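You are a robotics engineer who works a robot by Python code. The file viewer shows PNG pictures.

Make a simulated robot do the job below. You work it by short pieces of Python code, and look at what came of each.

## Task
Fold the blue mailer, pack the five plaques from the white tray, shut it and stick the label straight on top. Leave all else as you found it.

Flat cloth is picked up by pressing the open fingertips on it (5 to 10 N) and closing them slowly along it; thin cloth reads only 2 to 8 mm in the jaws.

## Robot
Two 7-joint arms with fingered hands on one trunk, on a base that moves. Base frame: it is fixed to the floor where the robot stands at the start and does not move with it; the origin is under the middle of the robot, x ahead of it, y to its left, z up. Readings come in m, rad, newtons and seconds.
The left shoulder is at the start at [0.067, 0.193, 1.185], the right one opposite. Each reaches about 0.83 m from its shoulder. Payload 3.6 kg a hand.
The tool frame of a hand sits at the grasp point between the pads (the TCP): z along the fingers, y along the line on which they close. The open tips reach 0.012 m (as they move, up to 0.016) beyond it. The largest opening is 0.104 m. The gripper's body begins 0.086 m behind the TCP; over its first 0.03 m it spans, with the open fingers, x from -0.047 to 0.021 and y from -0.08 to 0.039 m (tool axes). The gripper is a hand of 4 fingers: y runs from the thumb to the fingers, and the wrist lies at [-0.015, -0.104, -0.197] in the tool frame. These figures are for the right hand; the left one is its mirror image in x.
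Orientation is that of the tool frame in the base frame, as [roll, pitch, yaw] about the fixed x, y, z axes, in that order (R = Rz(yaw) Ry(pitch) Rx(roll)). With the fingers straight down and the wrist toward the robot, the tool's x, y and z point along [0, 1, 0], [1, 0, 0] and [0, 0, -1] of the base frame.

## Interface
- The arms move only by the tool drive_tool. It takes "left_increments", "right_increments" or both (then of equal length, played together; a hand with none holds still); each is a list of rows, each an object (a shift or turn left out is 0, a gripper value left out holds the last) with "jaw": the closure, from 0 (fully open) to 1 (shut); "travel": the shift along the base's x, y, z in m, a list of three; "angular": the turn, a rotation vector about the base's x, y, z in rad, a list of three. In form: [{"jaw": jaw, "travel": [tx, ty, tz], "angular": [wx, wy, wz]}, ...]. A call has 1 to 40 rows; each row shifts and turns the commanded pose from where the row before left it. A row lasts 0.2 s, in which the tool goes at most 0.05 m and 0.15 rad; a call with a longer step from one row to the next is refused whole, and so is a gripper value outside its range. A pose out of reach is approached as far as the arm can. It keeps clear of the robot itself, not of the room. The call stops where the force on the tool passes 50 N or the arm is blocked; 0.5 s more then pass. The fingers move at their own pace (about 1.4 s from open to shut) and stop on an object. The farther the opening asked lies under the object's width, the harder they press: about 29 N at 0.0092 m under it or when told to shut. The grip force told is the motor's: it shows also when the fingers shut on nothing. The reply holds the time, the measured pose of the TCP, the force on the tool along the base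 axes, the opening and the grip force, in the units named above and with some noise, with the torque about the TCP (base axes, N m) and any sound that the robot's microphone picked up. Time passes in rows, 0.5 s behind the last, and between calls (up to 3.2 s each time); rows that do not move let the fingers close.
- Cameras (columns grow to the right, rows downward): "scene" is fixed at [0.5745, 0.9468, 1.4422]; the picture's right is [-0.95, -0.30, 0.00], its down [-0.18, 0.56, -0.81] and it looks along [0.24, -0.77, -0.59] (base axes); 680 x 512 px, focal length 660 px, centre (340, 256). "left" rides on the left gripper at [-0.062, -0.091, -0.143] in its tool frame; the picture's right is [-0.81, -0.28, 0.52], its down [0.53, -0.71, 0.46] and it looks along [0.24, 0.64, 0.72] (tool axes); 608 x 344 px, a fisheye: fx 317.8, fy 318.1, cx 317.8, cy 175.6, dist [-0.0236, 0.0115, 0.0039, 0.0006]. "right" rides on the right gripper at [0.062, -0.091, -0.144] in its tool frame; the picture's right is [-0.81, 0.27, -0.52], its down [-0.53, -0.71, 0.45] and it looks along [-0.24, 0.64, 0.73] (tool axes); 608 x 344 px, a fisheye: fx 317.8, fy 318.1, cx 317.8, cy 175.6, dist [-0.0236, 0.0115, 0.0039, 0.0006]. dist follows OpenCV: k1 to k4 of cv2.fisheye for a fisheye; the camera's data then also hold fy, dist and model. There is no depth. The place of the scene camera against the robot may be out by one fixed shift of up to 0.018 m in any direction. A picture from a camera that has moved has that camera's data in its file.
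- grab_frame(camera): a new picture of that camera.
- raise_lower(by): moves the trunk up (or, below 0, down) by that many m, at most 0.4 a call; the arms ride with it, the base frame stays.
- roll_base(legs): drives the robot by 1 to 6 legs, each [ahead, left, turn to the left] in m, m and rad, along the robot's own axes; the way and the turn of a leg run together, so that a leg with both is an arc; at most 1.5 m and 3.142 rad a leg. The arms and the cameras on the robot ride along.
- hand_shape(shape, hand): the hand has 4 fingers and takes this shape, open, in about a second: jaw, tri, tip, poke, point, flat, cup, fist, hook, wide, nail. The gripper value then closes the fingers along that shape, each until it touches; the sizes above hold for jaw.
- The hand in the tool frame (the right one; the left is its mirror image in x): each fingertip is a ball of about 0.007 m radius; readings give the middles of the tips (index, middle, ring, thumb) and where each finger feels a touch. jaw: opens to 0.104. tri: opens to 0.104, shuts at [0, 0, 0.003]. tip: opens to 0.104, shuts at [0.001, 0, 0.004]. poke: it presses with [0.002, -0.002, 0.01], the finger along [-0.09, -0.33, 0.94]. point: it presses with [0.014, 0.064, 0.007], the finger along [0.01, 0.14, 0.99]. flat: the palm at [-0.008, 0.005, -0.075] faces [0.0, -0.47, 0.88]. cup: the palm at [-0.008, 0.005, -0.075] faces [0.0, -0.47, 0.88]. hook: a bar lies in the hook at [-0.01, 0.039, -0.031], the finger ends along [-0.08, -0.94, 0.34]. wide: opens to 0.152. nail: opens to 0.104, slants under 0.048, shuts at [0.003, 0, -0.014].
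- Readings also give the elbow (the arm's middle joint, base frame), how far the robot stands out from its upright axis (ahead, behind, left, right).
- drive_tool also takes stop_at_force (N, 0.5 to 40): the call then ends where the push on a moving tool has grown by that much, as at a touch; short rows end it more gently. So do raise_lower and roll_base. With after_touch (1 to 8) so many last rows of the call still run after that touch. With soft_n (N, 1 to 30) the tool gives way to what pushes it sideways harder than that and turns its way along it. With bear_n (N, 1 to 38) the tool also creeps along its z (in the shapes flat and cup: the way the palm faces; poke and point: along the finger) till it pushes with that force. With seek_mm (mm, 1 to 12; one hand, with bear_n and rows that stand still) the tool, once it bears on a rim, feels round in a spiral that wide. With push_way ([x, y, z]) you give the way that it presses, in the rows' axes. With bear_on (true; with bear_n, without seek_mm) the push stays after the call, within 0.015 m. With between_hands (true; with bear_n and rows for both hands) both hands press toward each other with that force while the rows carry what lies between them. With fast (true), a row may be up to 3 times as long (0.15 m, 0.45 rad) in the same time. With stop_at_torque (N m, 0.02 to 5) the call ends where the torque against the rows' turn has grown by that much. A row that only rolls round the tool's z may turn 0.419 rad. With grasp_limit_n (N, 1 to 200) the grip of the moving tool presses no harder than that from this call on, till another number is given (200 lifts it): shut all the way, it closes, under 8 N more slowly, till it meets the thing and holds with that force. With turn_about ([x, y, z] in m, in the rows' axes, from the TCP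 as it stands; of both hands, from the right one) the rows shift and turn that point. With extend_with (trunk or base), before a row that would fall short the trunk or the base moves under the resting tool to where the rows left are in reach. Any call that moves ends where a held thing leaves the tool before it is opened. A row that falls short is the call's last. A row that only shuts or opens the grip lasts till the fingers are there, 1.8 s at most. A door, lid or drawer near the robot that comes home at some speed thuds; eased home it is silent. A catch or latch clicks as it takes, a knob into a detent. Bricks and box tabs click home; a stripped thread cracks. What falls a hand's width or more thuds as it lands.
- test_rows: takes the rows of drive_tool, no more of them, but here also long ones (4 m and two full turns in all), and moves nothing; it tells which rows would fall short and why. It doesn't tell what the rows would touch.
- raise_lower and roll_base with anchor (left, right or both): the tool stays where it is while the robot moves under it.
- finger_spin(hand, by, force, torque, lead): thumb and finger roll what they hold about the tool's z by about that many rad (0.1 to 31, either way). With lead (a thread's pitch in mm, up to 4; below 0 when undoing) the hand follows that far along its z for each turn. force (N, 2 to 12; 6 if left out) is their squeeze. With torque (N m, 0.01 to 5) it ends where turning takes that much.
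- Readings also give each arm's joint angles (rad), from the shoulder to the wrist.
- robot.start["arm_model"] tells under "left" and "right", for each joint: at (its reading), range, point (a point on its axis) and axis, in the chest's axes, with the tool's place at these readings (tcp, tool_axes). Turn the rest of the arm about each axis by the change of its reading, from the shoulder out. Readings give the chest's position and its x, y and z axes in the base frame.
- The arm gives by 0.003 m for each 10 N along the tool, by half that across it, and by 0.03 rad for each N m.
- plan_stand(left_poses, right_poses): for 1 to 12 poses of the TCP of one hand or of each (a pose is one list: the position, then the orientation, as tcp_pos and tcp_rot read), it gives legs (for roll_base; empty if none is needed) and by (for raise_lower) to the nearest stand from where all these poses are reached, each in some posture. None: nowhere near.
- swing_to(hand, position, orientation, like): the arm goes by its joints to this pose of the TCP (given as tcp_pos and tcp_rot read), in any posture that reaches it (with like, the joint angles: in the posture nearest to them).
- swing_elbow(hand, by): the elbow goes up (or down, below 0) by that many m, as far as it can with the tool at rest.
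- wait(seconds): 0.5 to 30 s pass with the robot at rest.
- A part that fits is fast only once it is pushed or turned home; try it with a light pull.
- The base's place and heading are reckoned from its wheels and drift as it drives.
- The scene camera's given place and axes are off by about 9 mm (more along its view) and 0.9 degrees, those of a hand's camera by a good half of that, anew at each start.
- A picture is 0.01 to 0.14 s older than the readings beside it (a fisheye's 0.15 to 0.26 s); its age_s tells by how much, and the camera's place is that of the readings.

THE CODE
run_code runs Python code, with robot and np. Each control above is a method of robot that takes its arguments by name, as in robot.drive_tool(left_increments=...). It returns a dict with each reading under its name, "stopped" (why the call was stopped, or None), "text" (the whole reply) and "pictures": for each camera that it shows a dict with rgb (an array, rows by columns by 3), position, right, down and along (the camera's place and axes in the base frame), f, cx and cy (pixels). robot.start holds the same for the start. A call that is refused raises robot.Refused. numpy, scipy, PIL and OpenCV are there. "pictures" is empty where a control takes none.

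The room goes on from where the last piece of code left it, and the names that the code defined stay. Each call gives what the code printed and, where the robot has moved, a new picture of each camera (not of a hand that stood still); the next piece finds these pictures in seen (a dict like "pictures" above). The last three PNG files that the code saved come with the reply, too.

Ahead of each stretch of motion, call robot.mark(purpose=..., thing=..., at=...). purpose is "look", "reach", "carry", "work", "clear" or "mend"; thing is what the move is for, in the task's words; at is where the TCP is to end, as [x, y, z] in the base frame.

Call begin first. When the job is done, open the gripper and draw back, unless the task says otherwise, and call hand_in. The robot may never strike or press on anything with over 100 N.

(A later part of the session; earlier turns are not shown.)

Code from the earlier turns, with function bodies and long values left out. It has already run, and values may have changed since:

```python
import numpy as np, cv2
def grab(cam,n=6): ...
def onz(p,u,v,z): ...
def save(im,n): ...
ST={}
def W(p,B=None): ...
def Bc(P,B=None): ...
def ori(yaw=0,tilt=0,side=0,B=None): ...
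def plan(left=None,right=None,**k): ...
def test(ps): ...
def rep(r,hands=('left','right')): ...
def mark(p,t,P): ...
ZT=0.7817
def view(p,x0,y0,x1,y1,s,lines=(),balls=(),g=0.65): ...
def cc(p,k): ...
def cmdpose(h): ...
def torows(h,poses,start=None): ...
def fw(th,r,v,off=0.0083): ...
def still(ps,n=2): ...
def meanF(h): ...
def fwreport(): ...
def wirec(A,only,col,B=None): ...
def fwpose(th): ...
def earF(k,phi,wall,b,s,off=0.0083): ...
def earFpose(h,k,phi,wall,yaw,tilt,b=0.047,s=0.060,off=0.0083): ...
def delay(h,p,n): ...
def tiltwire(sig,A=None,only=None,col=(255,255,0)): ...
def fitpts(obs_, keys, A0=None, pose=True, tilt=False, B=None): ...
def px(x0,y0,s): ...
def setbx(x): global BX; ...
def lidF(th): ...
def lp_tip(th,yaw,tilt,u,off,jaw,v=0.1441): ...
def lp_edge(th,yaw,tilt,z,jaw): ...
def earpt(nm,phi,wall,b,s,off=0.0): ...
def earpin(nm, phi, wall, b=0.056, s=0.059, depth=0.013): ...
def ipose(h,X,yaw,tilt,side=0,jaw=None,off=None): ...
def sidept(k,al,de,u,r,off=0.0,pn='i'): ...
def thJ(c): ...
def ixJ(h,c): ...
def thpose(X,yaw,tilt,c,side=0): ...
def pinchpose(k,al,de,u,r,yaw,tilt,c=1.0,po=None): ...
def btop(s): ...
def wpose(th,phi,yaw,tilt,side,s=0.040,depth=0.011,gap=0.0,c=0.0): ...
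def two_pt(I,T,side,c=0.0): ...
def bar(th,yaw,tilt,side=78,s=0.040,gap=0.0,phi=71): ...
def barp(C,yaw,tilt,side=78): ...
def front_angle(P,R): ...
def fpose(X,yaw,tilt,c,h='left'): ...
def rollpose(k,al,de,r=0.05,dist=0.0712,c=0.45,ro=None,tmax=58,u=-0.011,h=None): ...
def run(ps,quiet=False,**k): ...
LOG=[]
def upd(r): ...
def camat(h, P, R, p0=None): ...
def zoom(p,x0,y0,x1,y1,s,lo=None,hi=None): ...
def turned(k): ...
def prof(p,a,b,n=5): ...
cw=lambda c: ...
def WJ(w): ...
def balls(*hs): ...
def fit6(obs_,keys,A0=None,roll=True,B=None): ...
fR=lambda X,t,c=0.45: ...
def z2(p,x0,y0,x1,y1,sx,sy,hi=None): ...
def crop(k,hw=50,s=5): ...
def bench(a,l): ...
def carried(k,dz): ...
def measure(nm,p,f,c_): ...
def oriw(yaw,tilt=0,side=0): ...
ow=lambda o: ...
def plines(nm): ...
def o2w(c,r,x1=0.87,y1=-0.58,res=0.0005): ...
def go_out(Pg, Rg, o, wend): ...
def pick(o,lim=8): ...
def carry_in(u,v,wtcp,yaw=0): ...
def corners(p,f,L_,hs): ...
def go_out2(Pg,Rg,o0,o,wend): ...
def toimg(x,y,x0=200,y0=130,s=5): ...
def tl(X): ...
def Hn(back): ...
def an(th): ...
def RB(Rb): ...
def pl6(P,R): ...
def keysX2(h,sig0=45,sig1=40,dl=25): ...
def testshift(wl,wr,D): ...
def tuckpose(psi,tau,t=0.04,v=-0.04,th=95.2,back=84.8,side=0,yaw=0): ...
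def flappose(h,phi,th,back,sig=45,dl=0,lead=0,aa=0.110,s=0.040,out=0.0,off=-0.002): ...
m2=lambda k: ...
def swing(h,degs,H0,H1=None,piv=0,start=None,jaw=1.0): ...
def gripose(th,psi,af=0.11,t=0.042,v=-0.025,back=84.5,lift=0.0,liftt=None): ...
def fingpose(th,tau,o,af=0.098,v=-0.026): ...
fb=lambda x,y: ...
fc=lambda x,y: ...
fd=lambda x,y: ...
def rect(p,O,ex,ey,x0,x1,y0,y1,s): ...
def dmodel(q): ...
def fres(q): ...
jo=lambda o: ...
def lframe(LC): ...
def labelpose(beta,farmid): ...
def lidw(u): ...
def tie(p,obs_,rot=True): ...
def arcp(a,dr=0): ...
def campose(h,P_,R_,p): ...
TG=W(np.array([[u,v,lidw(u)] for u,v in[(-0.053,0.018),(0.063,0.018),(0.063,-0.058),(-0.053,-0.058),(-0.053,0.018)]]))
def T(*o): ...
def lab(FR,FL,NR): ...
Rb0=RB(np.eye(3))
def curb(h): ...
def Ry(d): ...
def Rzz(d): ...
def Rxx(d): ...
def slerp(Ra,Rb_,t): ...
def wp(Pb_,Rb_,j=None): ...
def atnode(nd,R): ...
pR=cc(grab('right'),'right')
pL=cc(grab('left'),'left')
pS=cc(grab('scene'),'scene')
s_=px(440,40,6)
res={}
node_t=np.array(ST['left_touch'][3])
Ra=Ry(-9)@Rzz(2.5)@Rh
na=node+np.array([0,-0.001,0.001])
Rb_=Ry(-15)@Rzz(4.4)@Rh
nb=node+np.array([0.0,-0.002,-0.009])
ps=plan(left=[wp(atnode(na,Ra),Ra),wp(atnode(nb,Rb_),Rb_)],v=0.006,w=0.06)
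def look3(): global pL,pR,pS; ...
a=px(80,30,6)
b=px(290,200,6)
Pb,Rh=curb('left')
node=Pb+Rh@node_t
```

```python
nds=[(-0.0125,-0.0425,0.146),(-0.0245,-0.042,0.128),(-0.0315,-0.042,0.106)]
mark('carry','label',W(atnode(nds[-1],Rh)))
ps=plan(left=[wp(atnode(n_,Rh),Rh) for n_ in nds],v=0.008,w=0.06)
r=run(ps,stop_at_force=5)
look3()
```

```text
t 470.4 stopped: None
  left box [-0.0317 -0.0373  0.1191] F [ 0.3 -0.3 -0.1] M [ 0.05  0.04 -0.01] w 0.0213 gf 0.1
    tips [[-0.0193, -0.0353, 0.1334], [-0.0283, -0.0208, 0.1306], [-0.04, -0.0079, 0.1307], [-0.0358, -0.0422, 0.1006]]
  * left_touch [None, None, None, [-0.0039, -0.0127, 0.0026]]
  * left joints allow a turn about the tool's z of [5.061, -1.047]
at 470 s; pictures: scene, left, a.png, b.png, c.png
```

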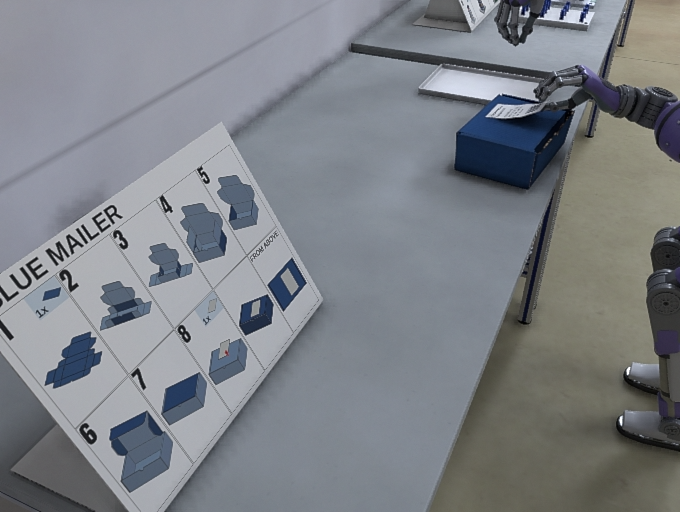

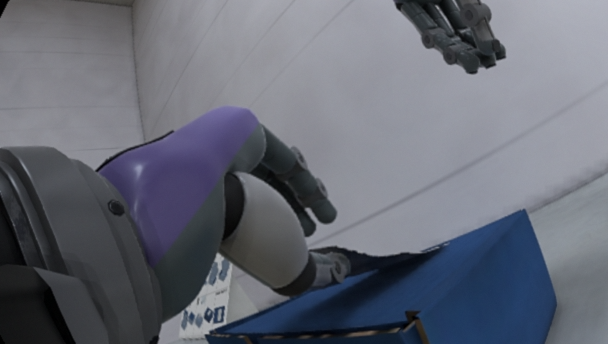

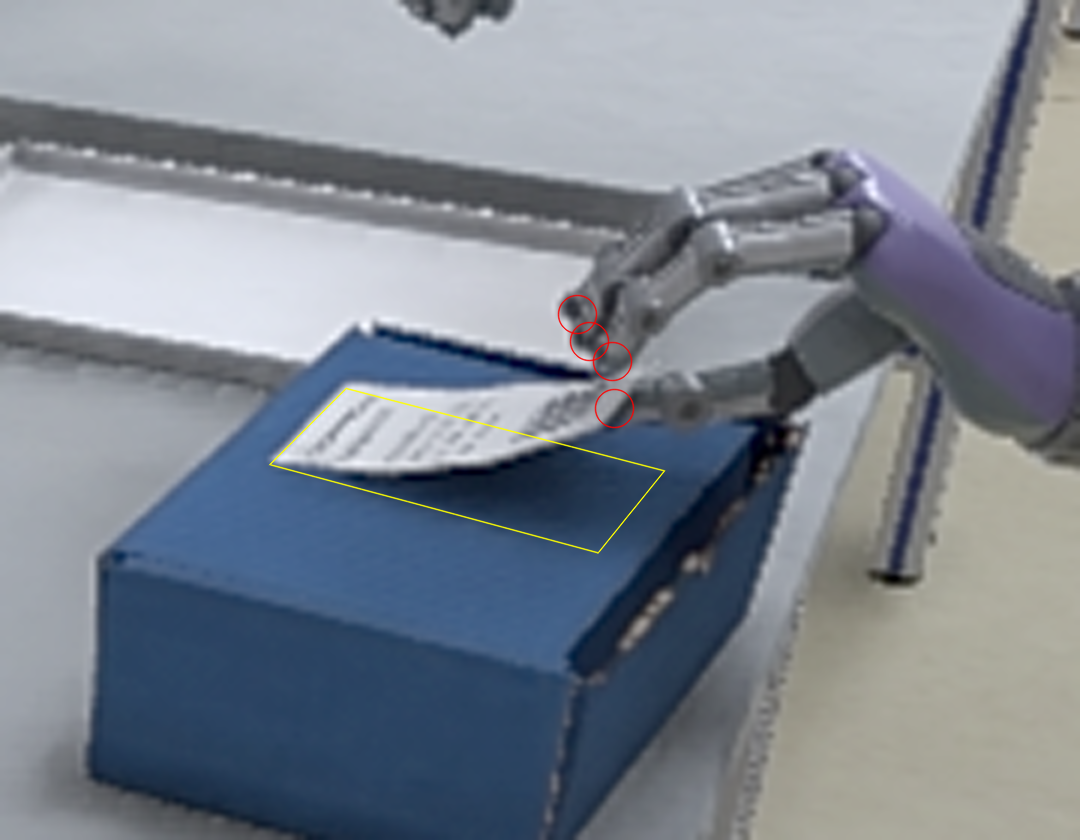

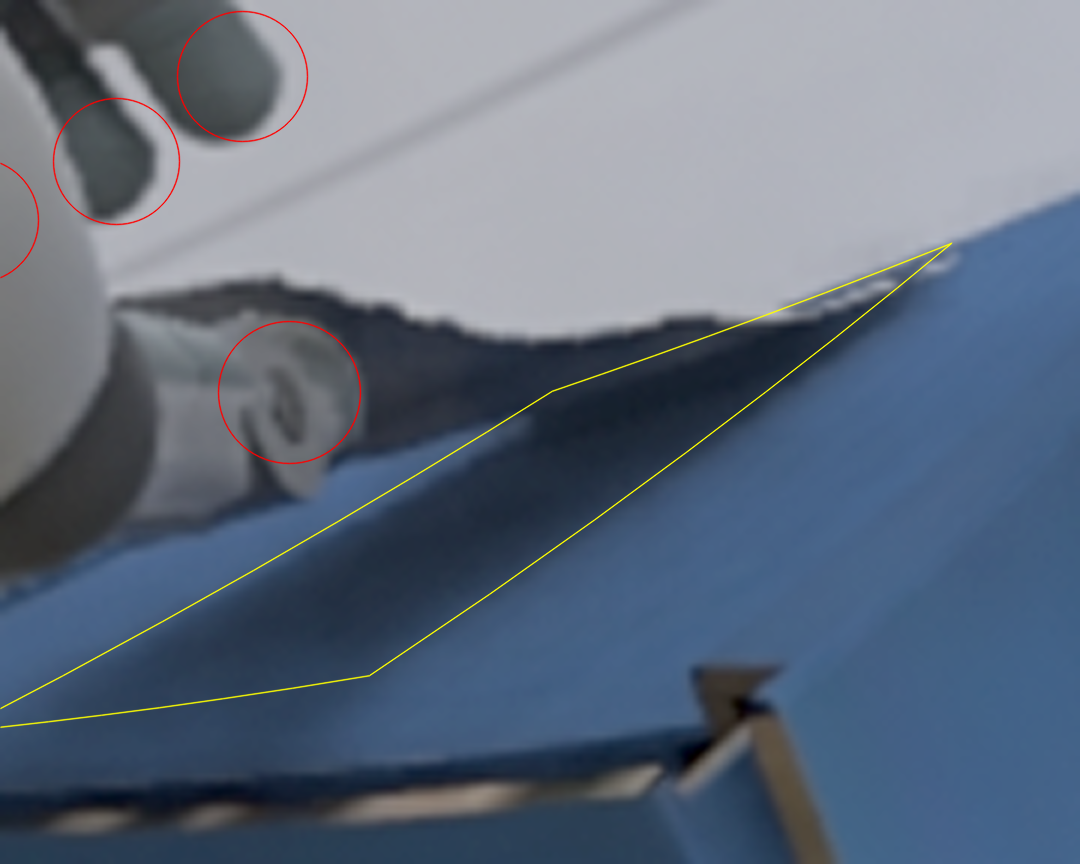

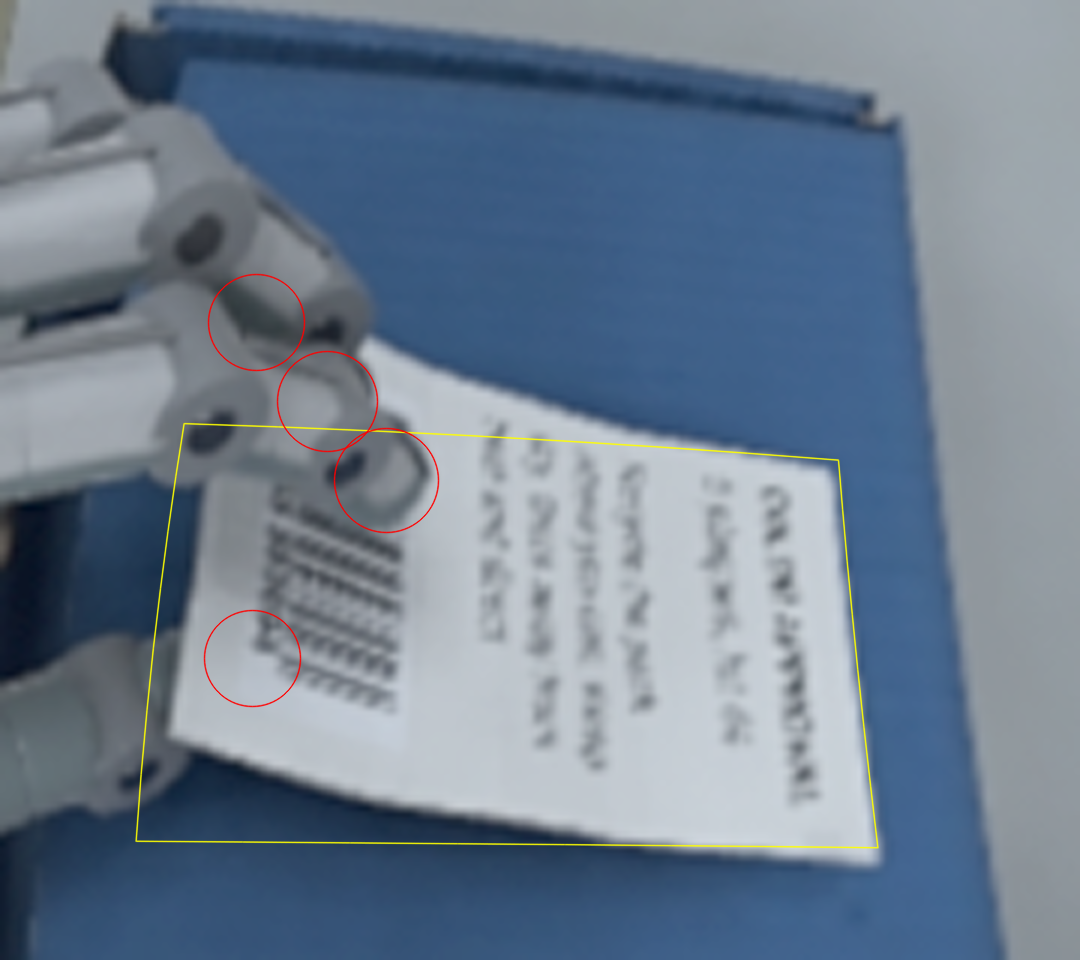

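```python
Rr=ori(90,0,4)
Pr=np.array([0.0285,-0.022,0.0965])
nd=np.array([-0.0295,-0.042,0.1035])
mark('reach','label',W(Pr))
ps=plan(left=[wp(atnode(nd,Rh),Rh)],right=[(W([0.040,-0.045,0.135]),ori(85,0,4)),(W(Pr),Rr)],v=0.025,w=0.12)
test(ps)
r=run(ps)
pR=cc(grab('right'),'right'); pS=cc(grab('scene'),'scene')
save(view(pS,440,20,620,180,6,lines=[TG],balls=balls('left','right')),'a.png')
save(view(pR,0,0,608,344,2,lines=[TG],balls=balls('left','right')),'c.png')
```

```text
{'left': 8, 'right': 8} every row is in reach
left fingertips at the last pose, as now bent (base frame): [[0.578, -0.39, 0.913], [0.573, -0.374, 0.911], [0.564, -0.358, 0.911], [0.561, -0.392, 0.88]]
right fingertips at the last pose, as now bent (base frame): [[0.622, -0.377, 0.876], [0.639, -0.382, 0.875], [0.656, -0.385, 0.878], [0.623, -0.397, 0.877]]
t 472.5 stopped: None
  left box [-0.0282 -0.0356  0.117 ] F [ 0.1  0.1 -0.2] M [-0.01  0.01 -0.01] w 0.0213 gf 0.0
    tips [[-0.0157, -0.0337, 0.1313], [-0.0247, -0.0192, 0.1286], [-0.0364, -0.0063, 0.1288], [-0.0313, -0.0408, 0.0989]]
  right box [ 0.0301 -0.0185  0.0972] F [0.1 0.4 0.1] M [-0.    0.01 -0.02] w 0.0043 gf 0.2
    tips [[0.0233, -0.0079, 0.0941], [0.0401, -0.0094, 0.0929], [0.0582, -0.0083, 0.0954], [0.0301, -0.0286, 0.0943]]
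  * left_touch [None, None, None, [-0.0037, -0.0127, 0.0032]]
  * left joints allow a turn about the tool's z of [5.061, -1.047]
  * right joints allow a turn about the tool's z of [1.92, -0.524]
at 472 s; pictures: scene, right, left, a.png, c.png
```

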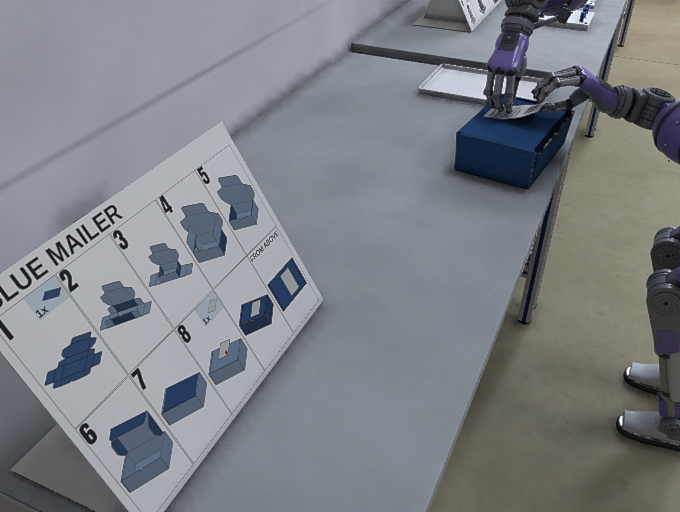

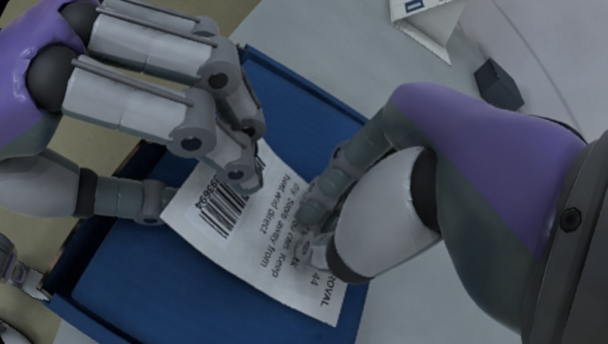

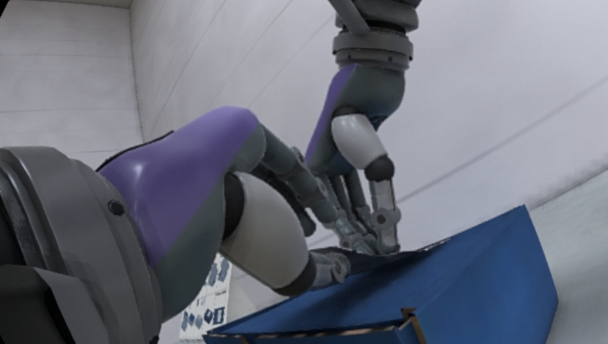

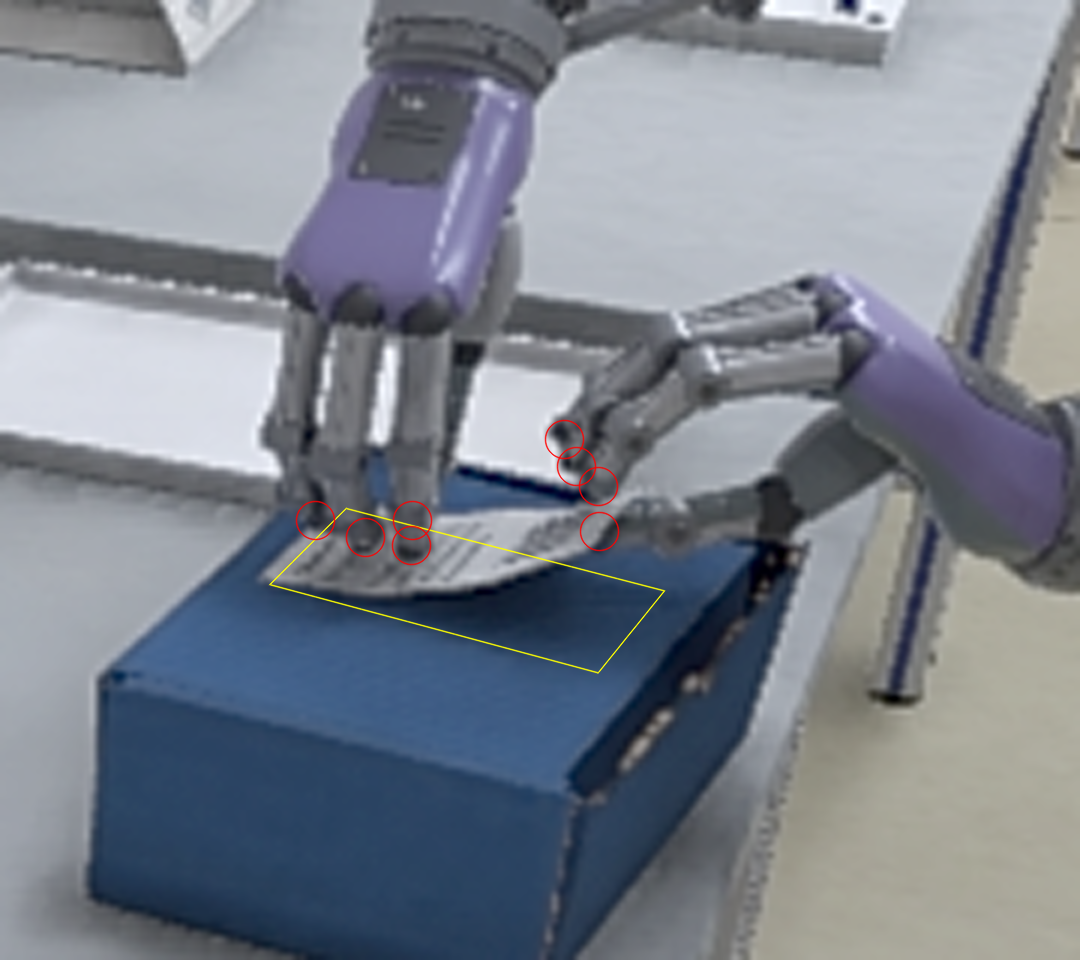

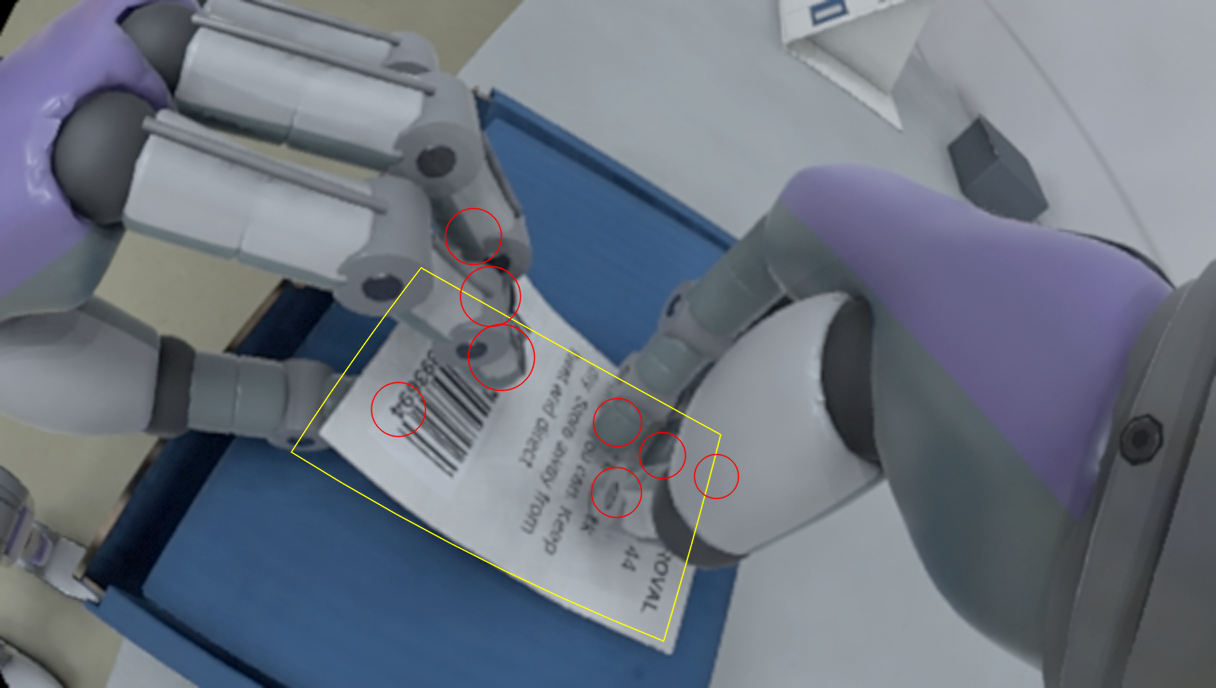

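```python
mark('work','label',W([0.030,-0.021,0.090]))
d=Rb0@np.array([0,-0.003,-0.003])
rows=[{'travel':list(d)}]+[{} for _ in range(7)]
r=upd(robot.drive_tool(right_increments=rows,bear_n=10,push_way=[0,0,-1],grasp_limit_n=200))
rep(r,('right',)); print(r.get('right_mean force'), ST['left_force'])
pR=cc(grab('right'),'right'); pS=cc(grab('scene'),'scene')
save(view(pS,440,20,620,180,6,lines=[TG],balls=balls('left','right')),'a.png')
save(view(pR,0,0,608,344,2,lines=[TG],balls=balls('left','right')),'c.png')
```

```text
t 474.3 stopped: None
  right box [ 0.0301 -0.0214  0.0898] F [0.1 2.3 8.5] M [ 0.06 -0.14  0.02] w 0.0052 gf 0.1
    tips [[0.0243, -0.0115, 0.0863], [0.0414, -0.0128, 0.0862], [0.0582, -0.0112, 0.0882], [0.0301, -0.0314, 0.0868]]
  * left_mean force [0.56, 0.06, -0.68]
  * right_mean force [-0.27, 1.36, 8.74]
  * right_touch [None, [-0.015, 0.0051, 0.011], None, [0.0031, -0.0127, 0.0118]]
  * right joints allow a turn about the tool's z of [1.92, -0.524]
[-0.27, 1.36, 8.74] [-0.2, 0.3, -0.1]
at 474 s; pictures: scene, right, a.png, c.png
```

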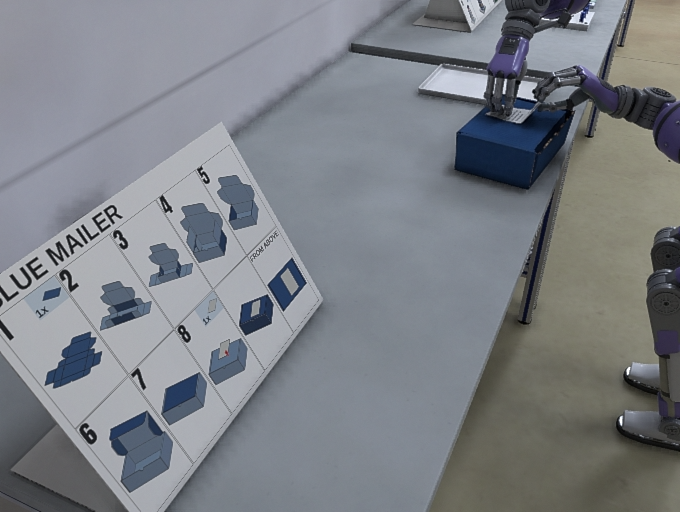

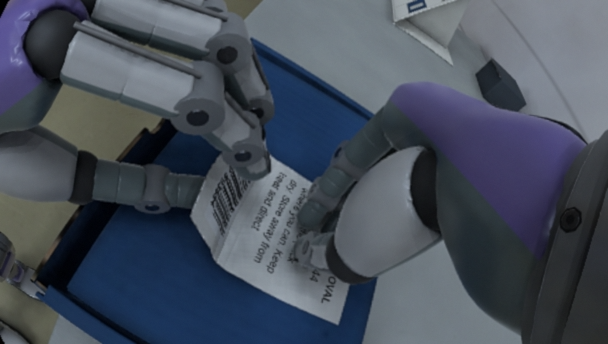

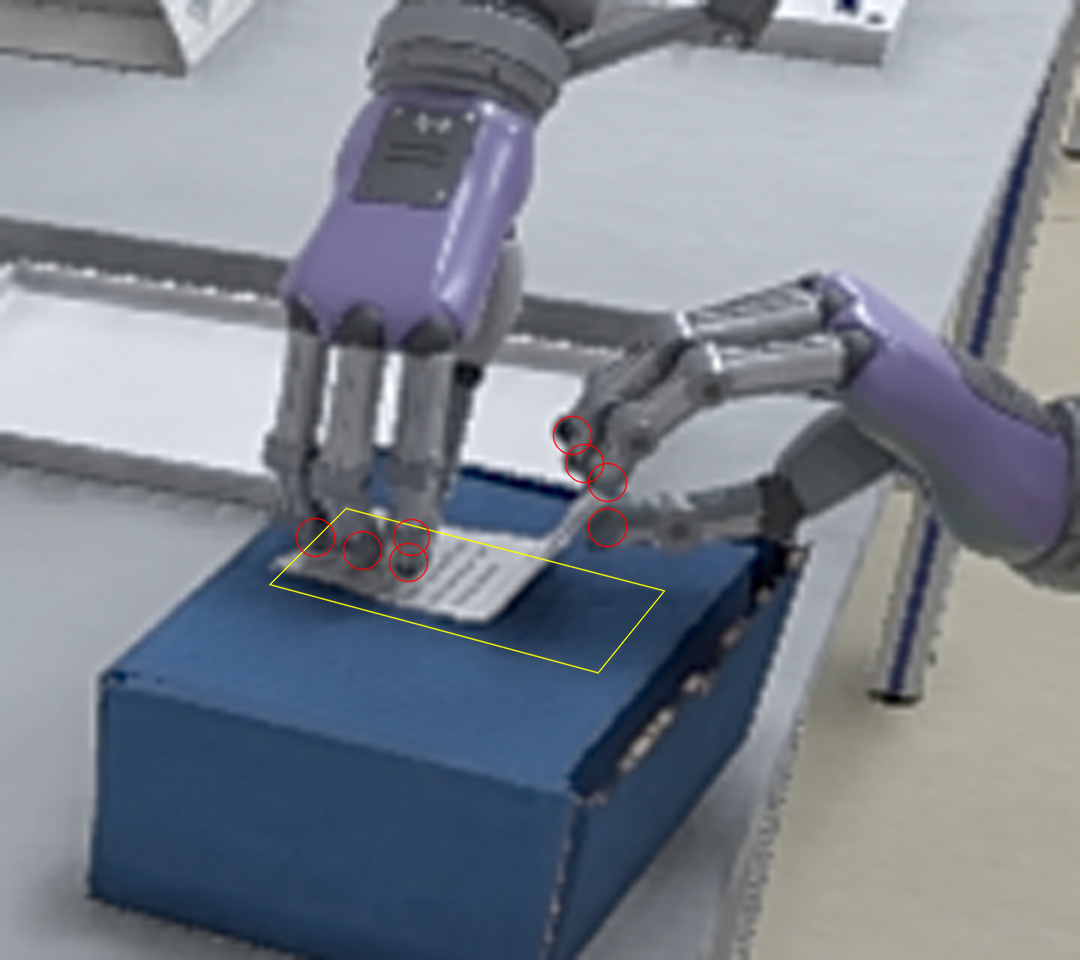

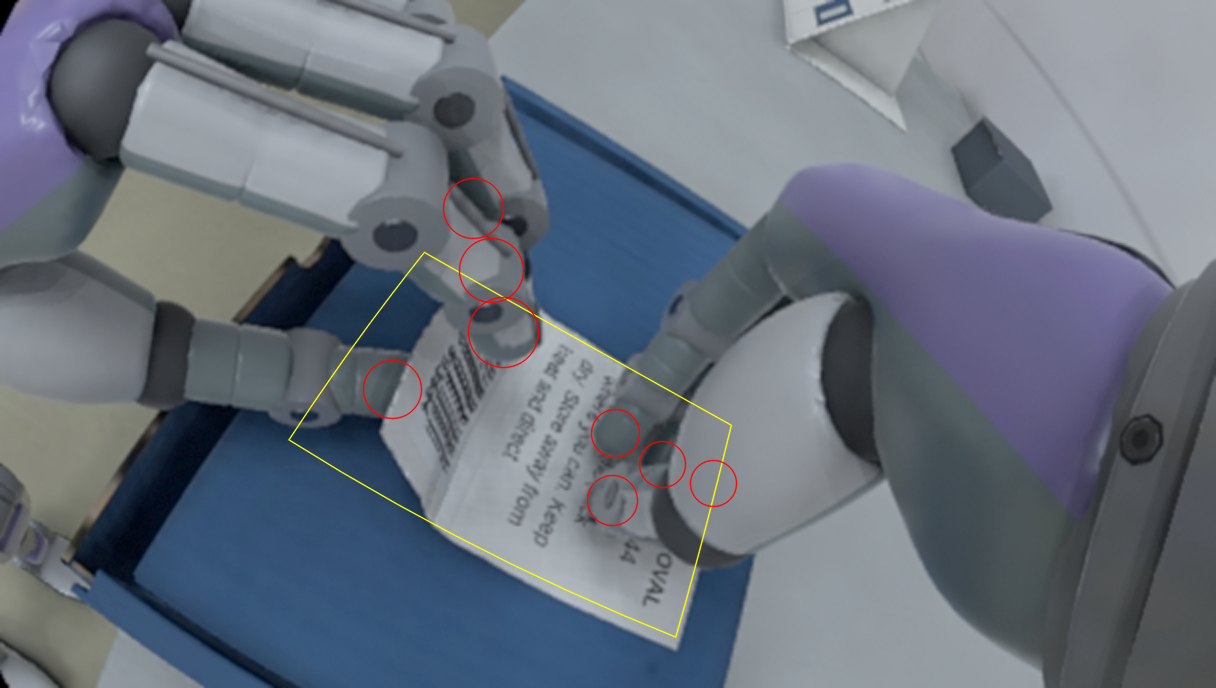

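```python
print(LOG[-1][:1500])
pL=cc(grab('left'),'left')
save(view(pL,290,200,470,320,6,lines=[TG],balls=balls('left'),g=0.5),'b.png')
save(view(pR,140,120,380,340,5),'c.png')
save(view(pS,475,85,565,140,12),'a.png')
```

```text
time_s: 474.3
left_tcp_pos: [0.5645, -0.3892, 0.9001]
left_tcp_rot: [2.013, 0.104, 1.864]
left_force: [-0.2, 0.3, -0.1]
left_mean force: [0.56, 0.06, -0.68]
left_moment: [0.03, -0.04, 0.01]
left_gripper_width: 0.0194
left_finger_force: 0.1
left_shape: jaw
left_fingertips: [[-0.0062, 0.0174, 0.0047], [0.0111, 0.0165, 0.0048], [0.028, 0.0168, 0.0009], [-0.001, -0.0185, 0.0028]]
left_joint angles: [0.234, 0.415, -0.684, 2.087, -1.599, -1.208, 1.677]
left_elbow: [0.166, -0.2147, 0.8953]
right_tcp_pos: [0.6269, -0.3888, 0.8715]
right_tcp_rot: [3.133, -0.065, 2.898]
right_force: [0.7, 2.2, 8.5]
right_mean force: [-0.27, 1.36, 8.74]
right_moment: [0.02, -0.15, 0.02]
right_gripper_width: 0.0052
right_finger_force: 0.1
right_shape: wide
right_fingertips: [[0.0055, 0.0098, 0.0039], [-0.0115, 0.0085, 0.0029], [-0.0282, 0.0101, -0.0001], [-0.0002, -0.0101, 0.0029]]
right_touch: [-, [-0.015, 0.0051, 0.011], -, [0.0031, -0.0127, 0.0118]]
right_joint angles: [1.663, 0.009, -1.386, 1.136, 1.477, -0.983, -0.429]
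right_elbow: [0.4425, -0.7211, 1.0778]
right joints allow a turn about the tool's z of: [1.92, -0.524]
trunk travel left (down, up): [-0.419, 0.117]
robot x, y, heading: [0.1097, -0.5158, -0.113]
stands out: [0.566, 0.26, 0.374, 0.26]
chest position: [0.155, -0.52, 1.1956]
chest axes: [[0.888, -0.1061, -0.4474], [0.1186, 0.9929, 0.0], [0.4442, -0.0531, 0.8943]]
at 474 s; pictures: b.png, c.png, a.png
```

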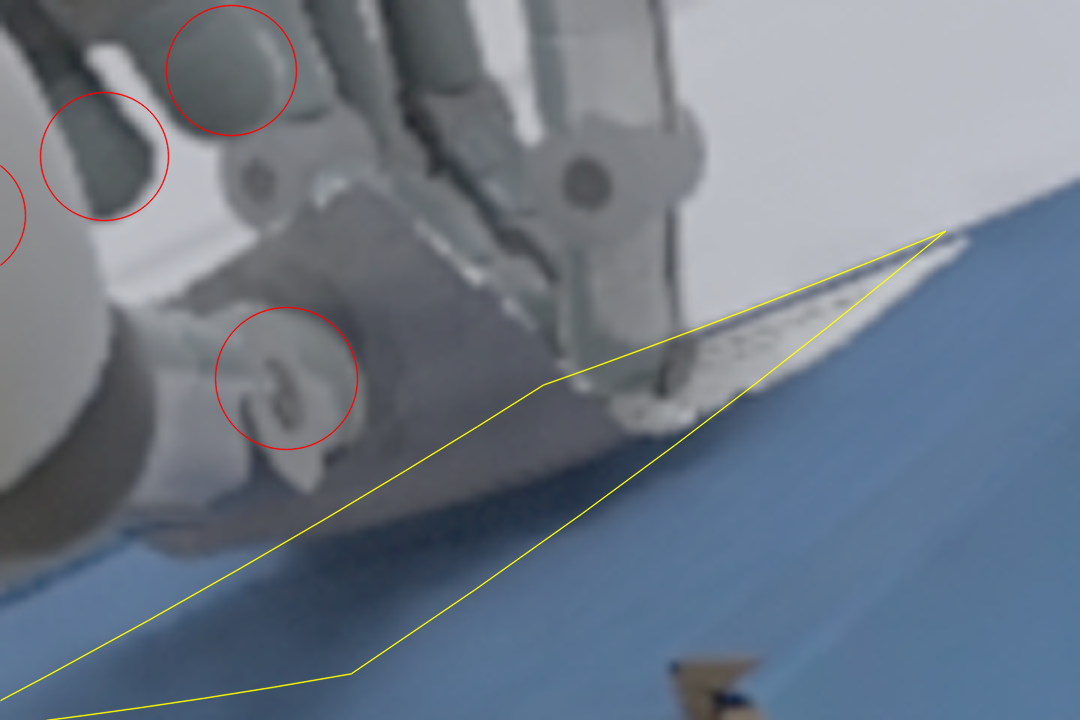

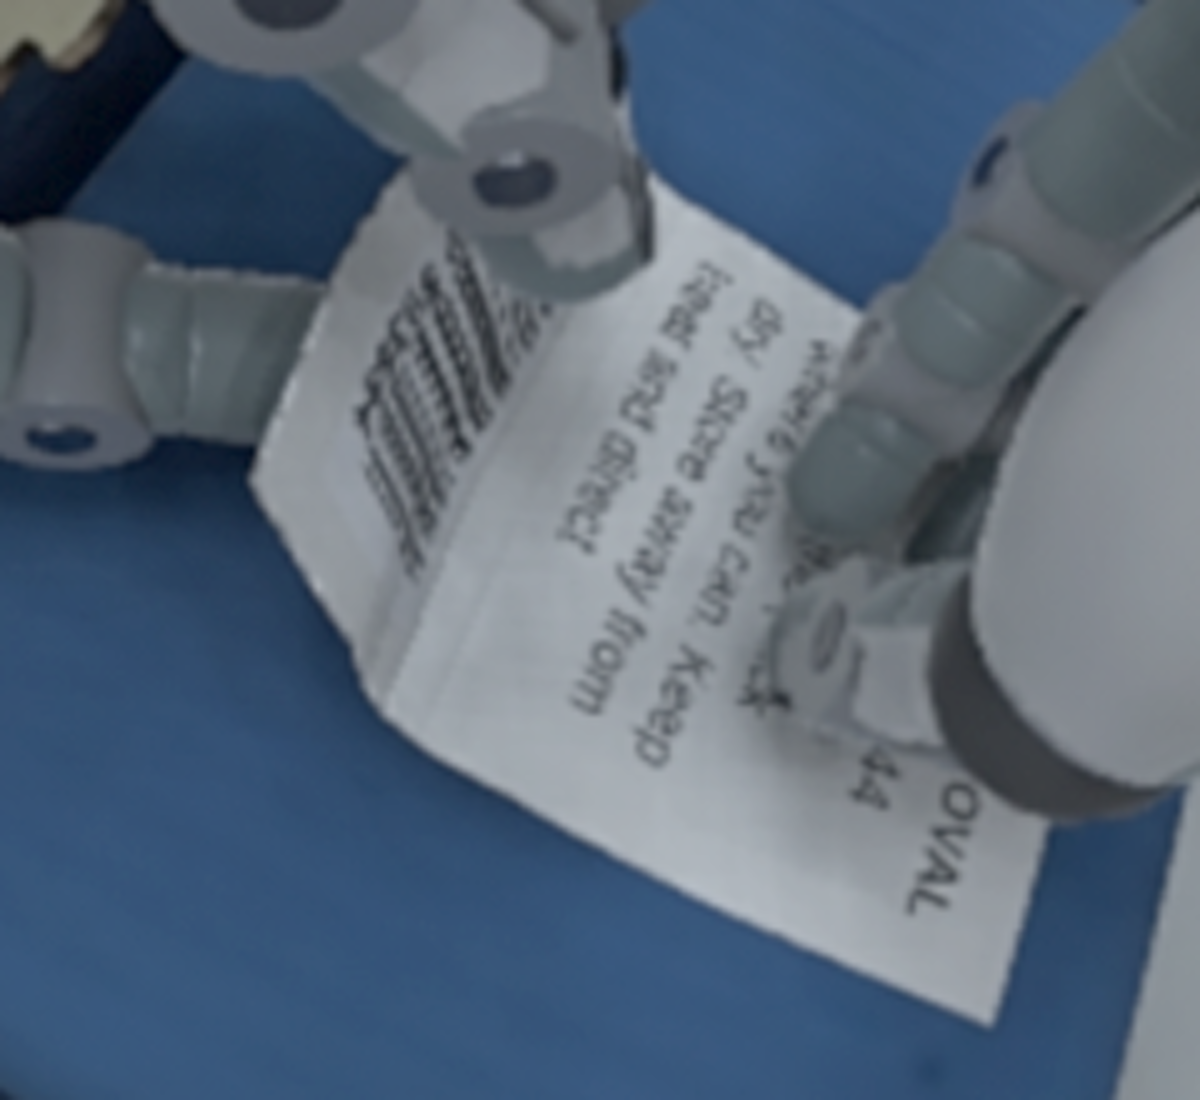

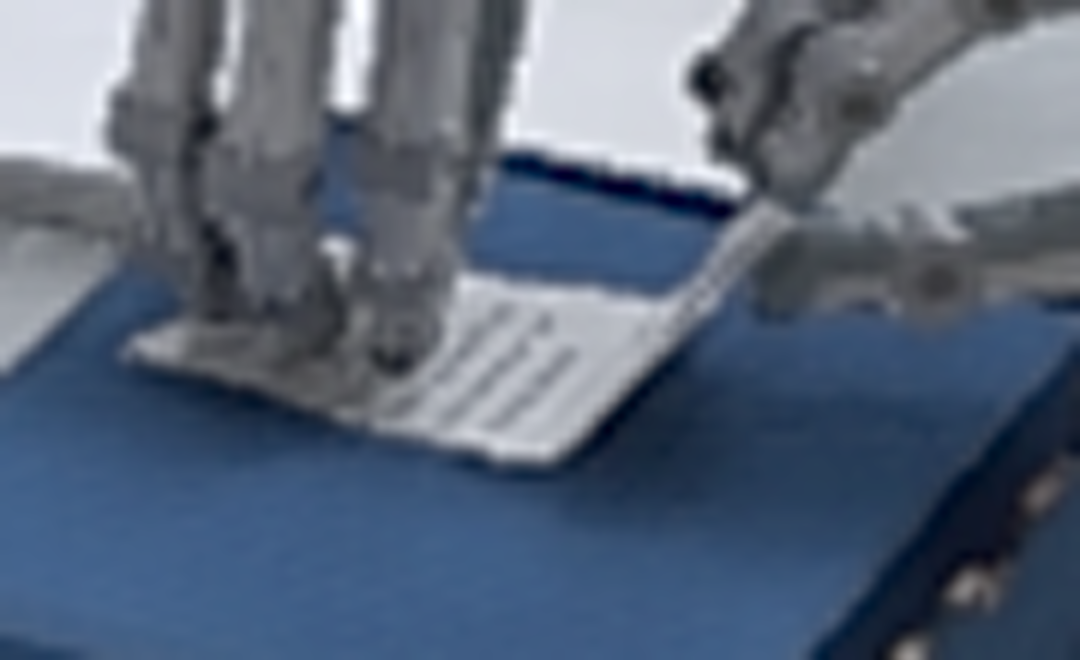

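```python
Pb,Rh=curb('left')
P_=Pb+np.array([-0.042,-0.004,0.003])
mark('clear','label',W(P_))
ps=plan(left=[wp(P_,Rh)],v=0.006,w=0.06)
r=run(ps,stop_at_force=4)
print(ST['right_force'])
pR=cc(grab('right'),'right'); pS=cc(grab('scene'),'scene'); pL=cc(grab('left'),'left')
save(view(pL,290,180,470,320,6,lines=[TG],balls=balls('left'),g=0.5),'b.png')
save(view(pR,60,100,380,344,4,lines=[TG]),'c.png')
save(view(pS,475,85,585,150,10,lines=[TG]),'a.png')
```

```text
t 477.2 stopped: None
  left box [-0.0712 -0.0398  0.1214] F [-0.   0.2  0.1] M [0.02 0.01 0.  ] w 0.0194 gf 0.0
    tips [[-0.0587, -0.0379, 0.1357], [-0.0677, -0.0233, 0.133], [-0.0794, -0.0104, 0.1332], [-0.0743, -0.045, 0.1037]]
  * right_touch [None, [-0.0154, 0.0062, 0.0113], None, None]
  * left joints allow a turn about the tool's z of [1.396, -1.047]
[-0.9, -0.2, 10.8]
at 477 s; pictures: scene, left, b.png, c.png, a.png
```

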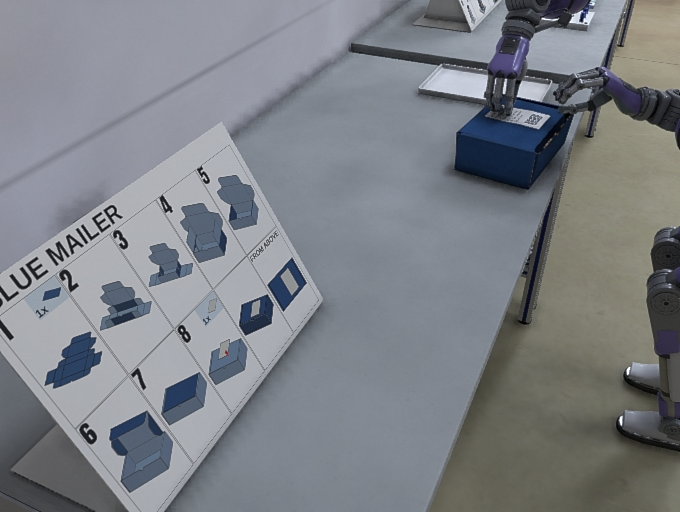

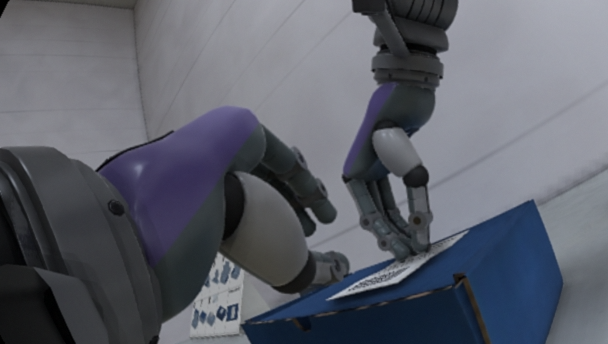

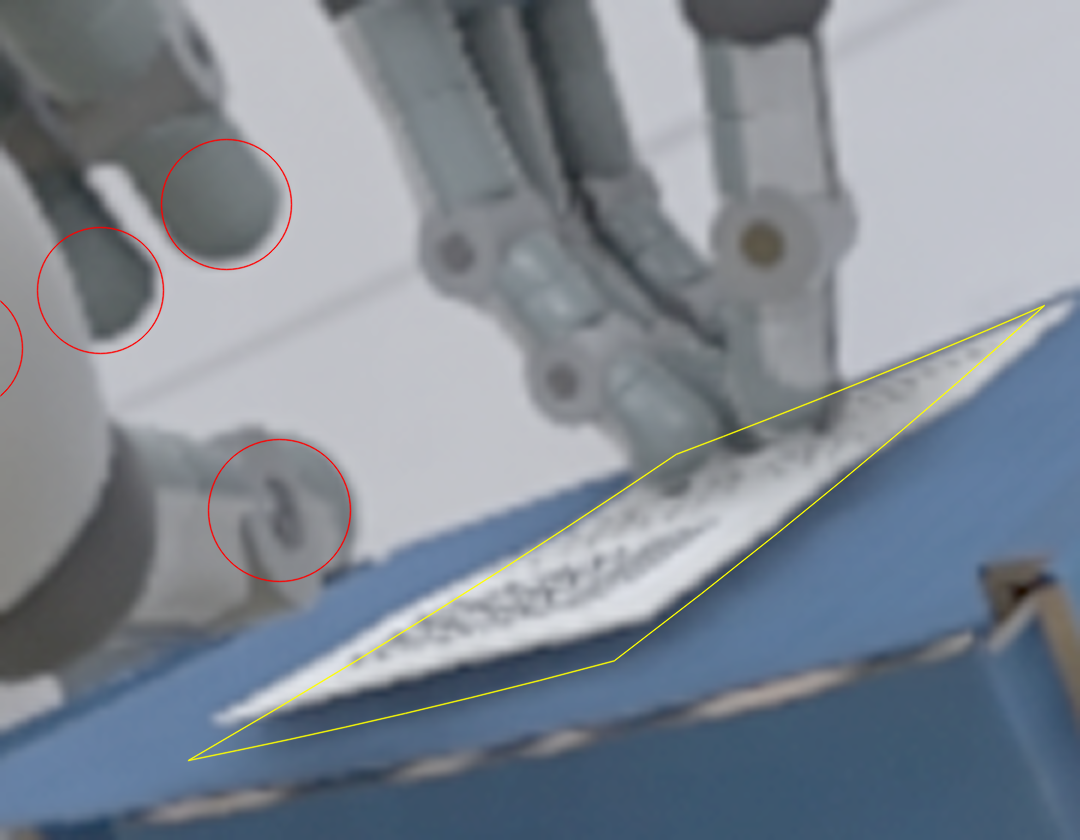

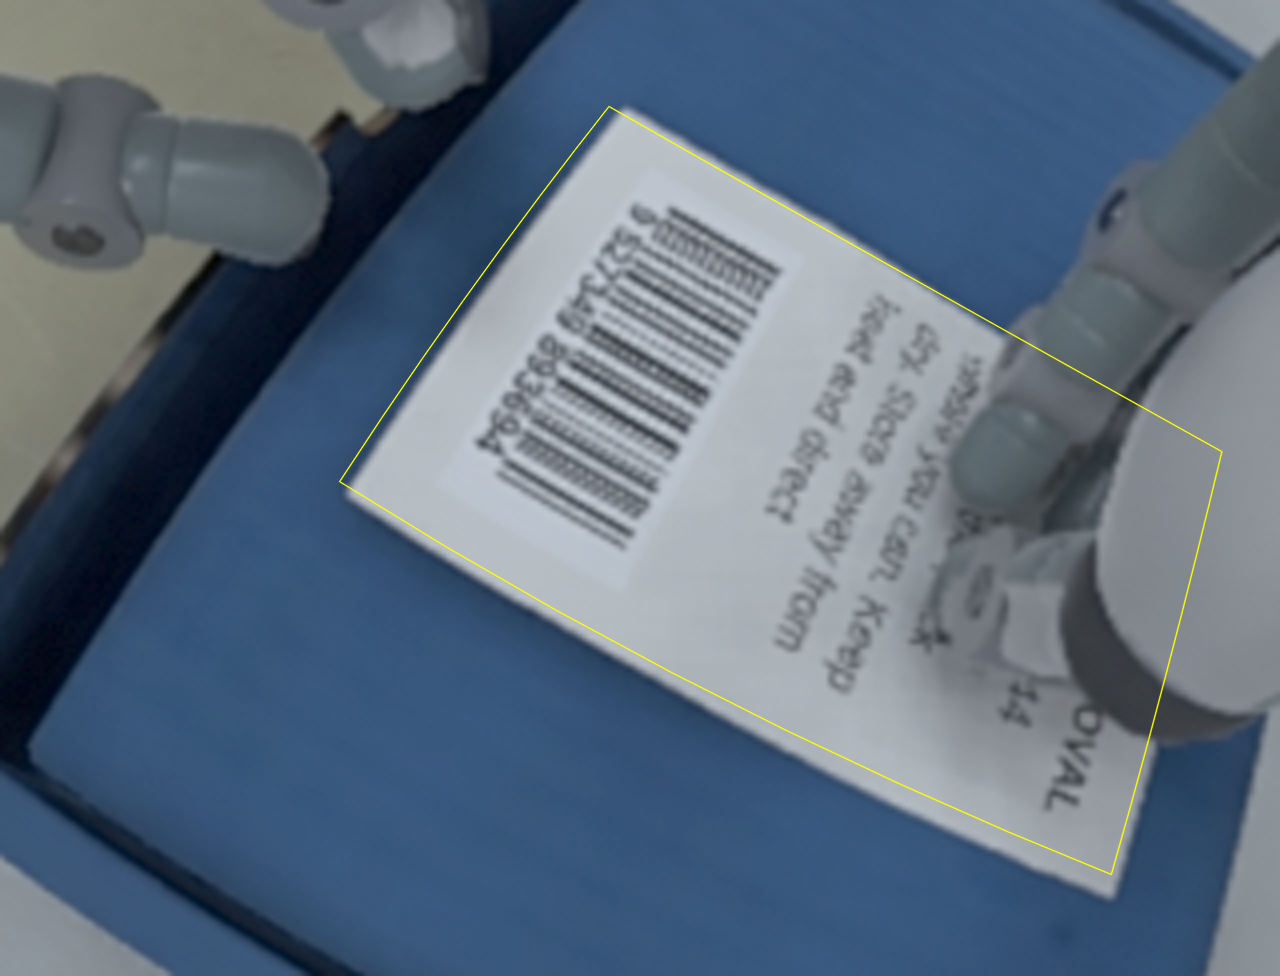

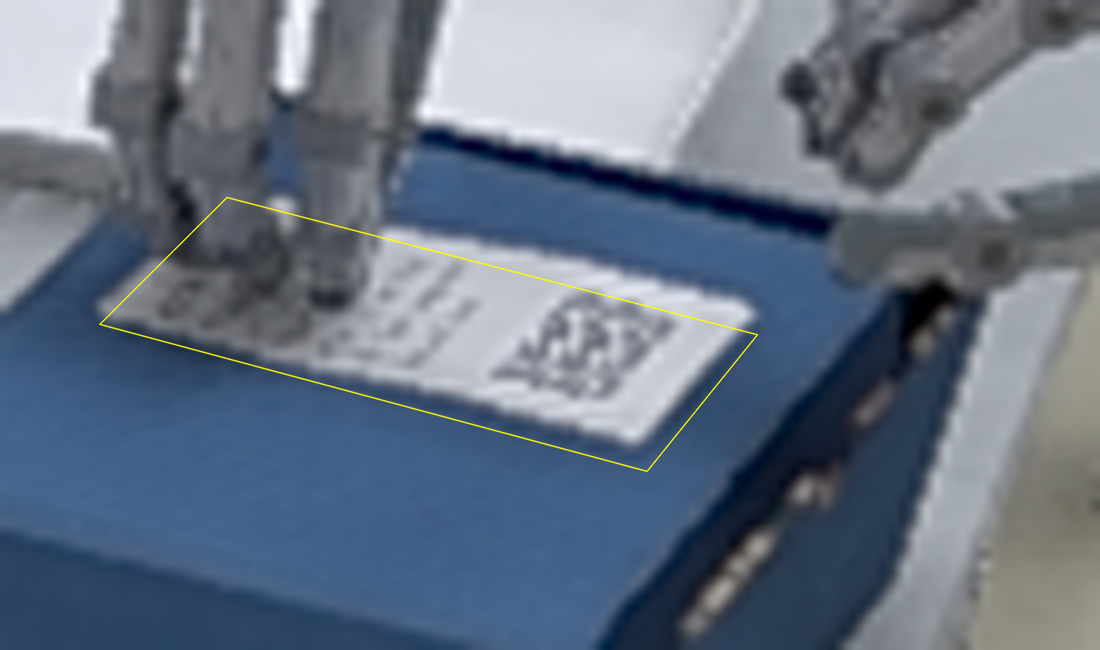

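```python
a=px(60,100,4)
for q in [(120,390),(2,550),(380,120)]: print('front top',Bc(onz(pR,*a(*q),ZT+0.080)).round(4))
for q in [(28,745),(300,345),(580,3)]: print('lid front',Bc(onz(pR,*a(*q),ZT+0.075)).round(4))
b=px(290,180,6)
for nm,o in [('near right',[(pR,a(345,494)),(pL,b(650,620))]),('near left',[(pR,a(627,105)),(pL,b(212,720))]),('far right',[(pR,a(1114,900)),(pL,b(1075,300))])]:
    r=T(*o); print(nm,Bc(r[0]).round(4),r[1])
Rk=Rb0.T@ori(0,35,0); Pk=np.array([-0.116,-0.030,0.042])
Pb,Rh=curb('left')
ps=plan(left=[wp(np.array([-0.112,-0.036,0.105]),slerp(Rh,Rk,0.45),jo(0.010)),wp(Pk,Rk,jo(0.008))],v=0.025,w=0.12)
test(ps)
print(Rk.T.round(2))
Pr_,Rr_=curb('right')
test(plan(right=[wp(np.array([-0.056,-0.022,0.087]),Rr_),wp(np.array([0.044,0.002,0.092]),Rr_),wp(np.array([-0.056,0.002,0.087]),Rr_),wp(np.array([0.044,-0.059,0.092]),Rr_),wp(np.array([-0.056,-0.059,0.087]),Rr_)],v=0.04))
```

```text
front top [-0.0838 -0.0661  0.08  ]
front top [-0.0843 -0.0923  0.08  ]
front top [-0.0792 -0.01    0.08  ]
lid front [-0.0697 -0.1097  0.075 ]
lid front [-0.0686 -0.0445  0.075 ]
lid front [-0.0688  0.0345  0.075 ]
near right [-0.0502 -0.0608  0.0785] [0.001, 0.001]
near left [-0.0493  0.0159  0.08  ] [0.0008, 0.0008]
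far right [ 0.0655 -0.0614  0.0794] [0.0005, 0.0005]
{'left': 8} every row is in reach
left fingertips at the last pose, as now bent (base frame): [[0.497, -0.372, 0.829], [0.502, -0.355, 0.829], [0.503, -0.338, 0.833], [0.47, -0.359, 0.81]]
[[ 0.    1.    0.  ]
 [ 0.82 -0.    0.57]
 [ 0.57  0.   -0.82]]
{'right': 16} every row is in reach
right fingertips at the last pose, as now bent (base frame): [[0.531, -0.396, 0.863], [0.547, -0.401, 0.861], [0.564, -0.403, 0.864], [0.532, -0.415, 0.864]]
at 477 s; pictures: scene
```

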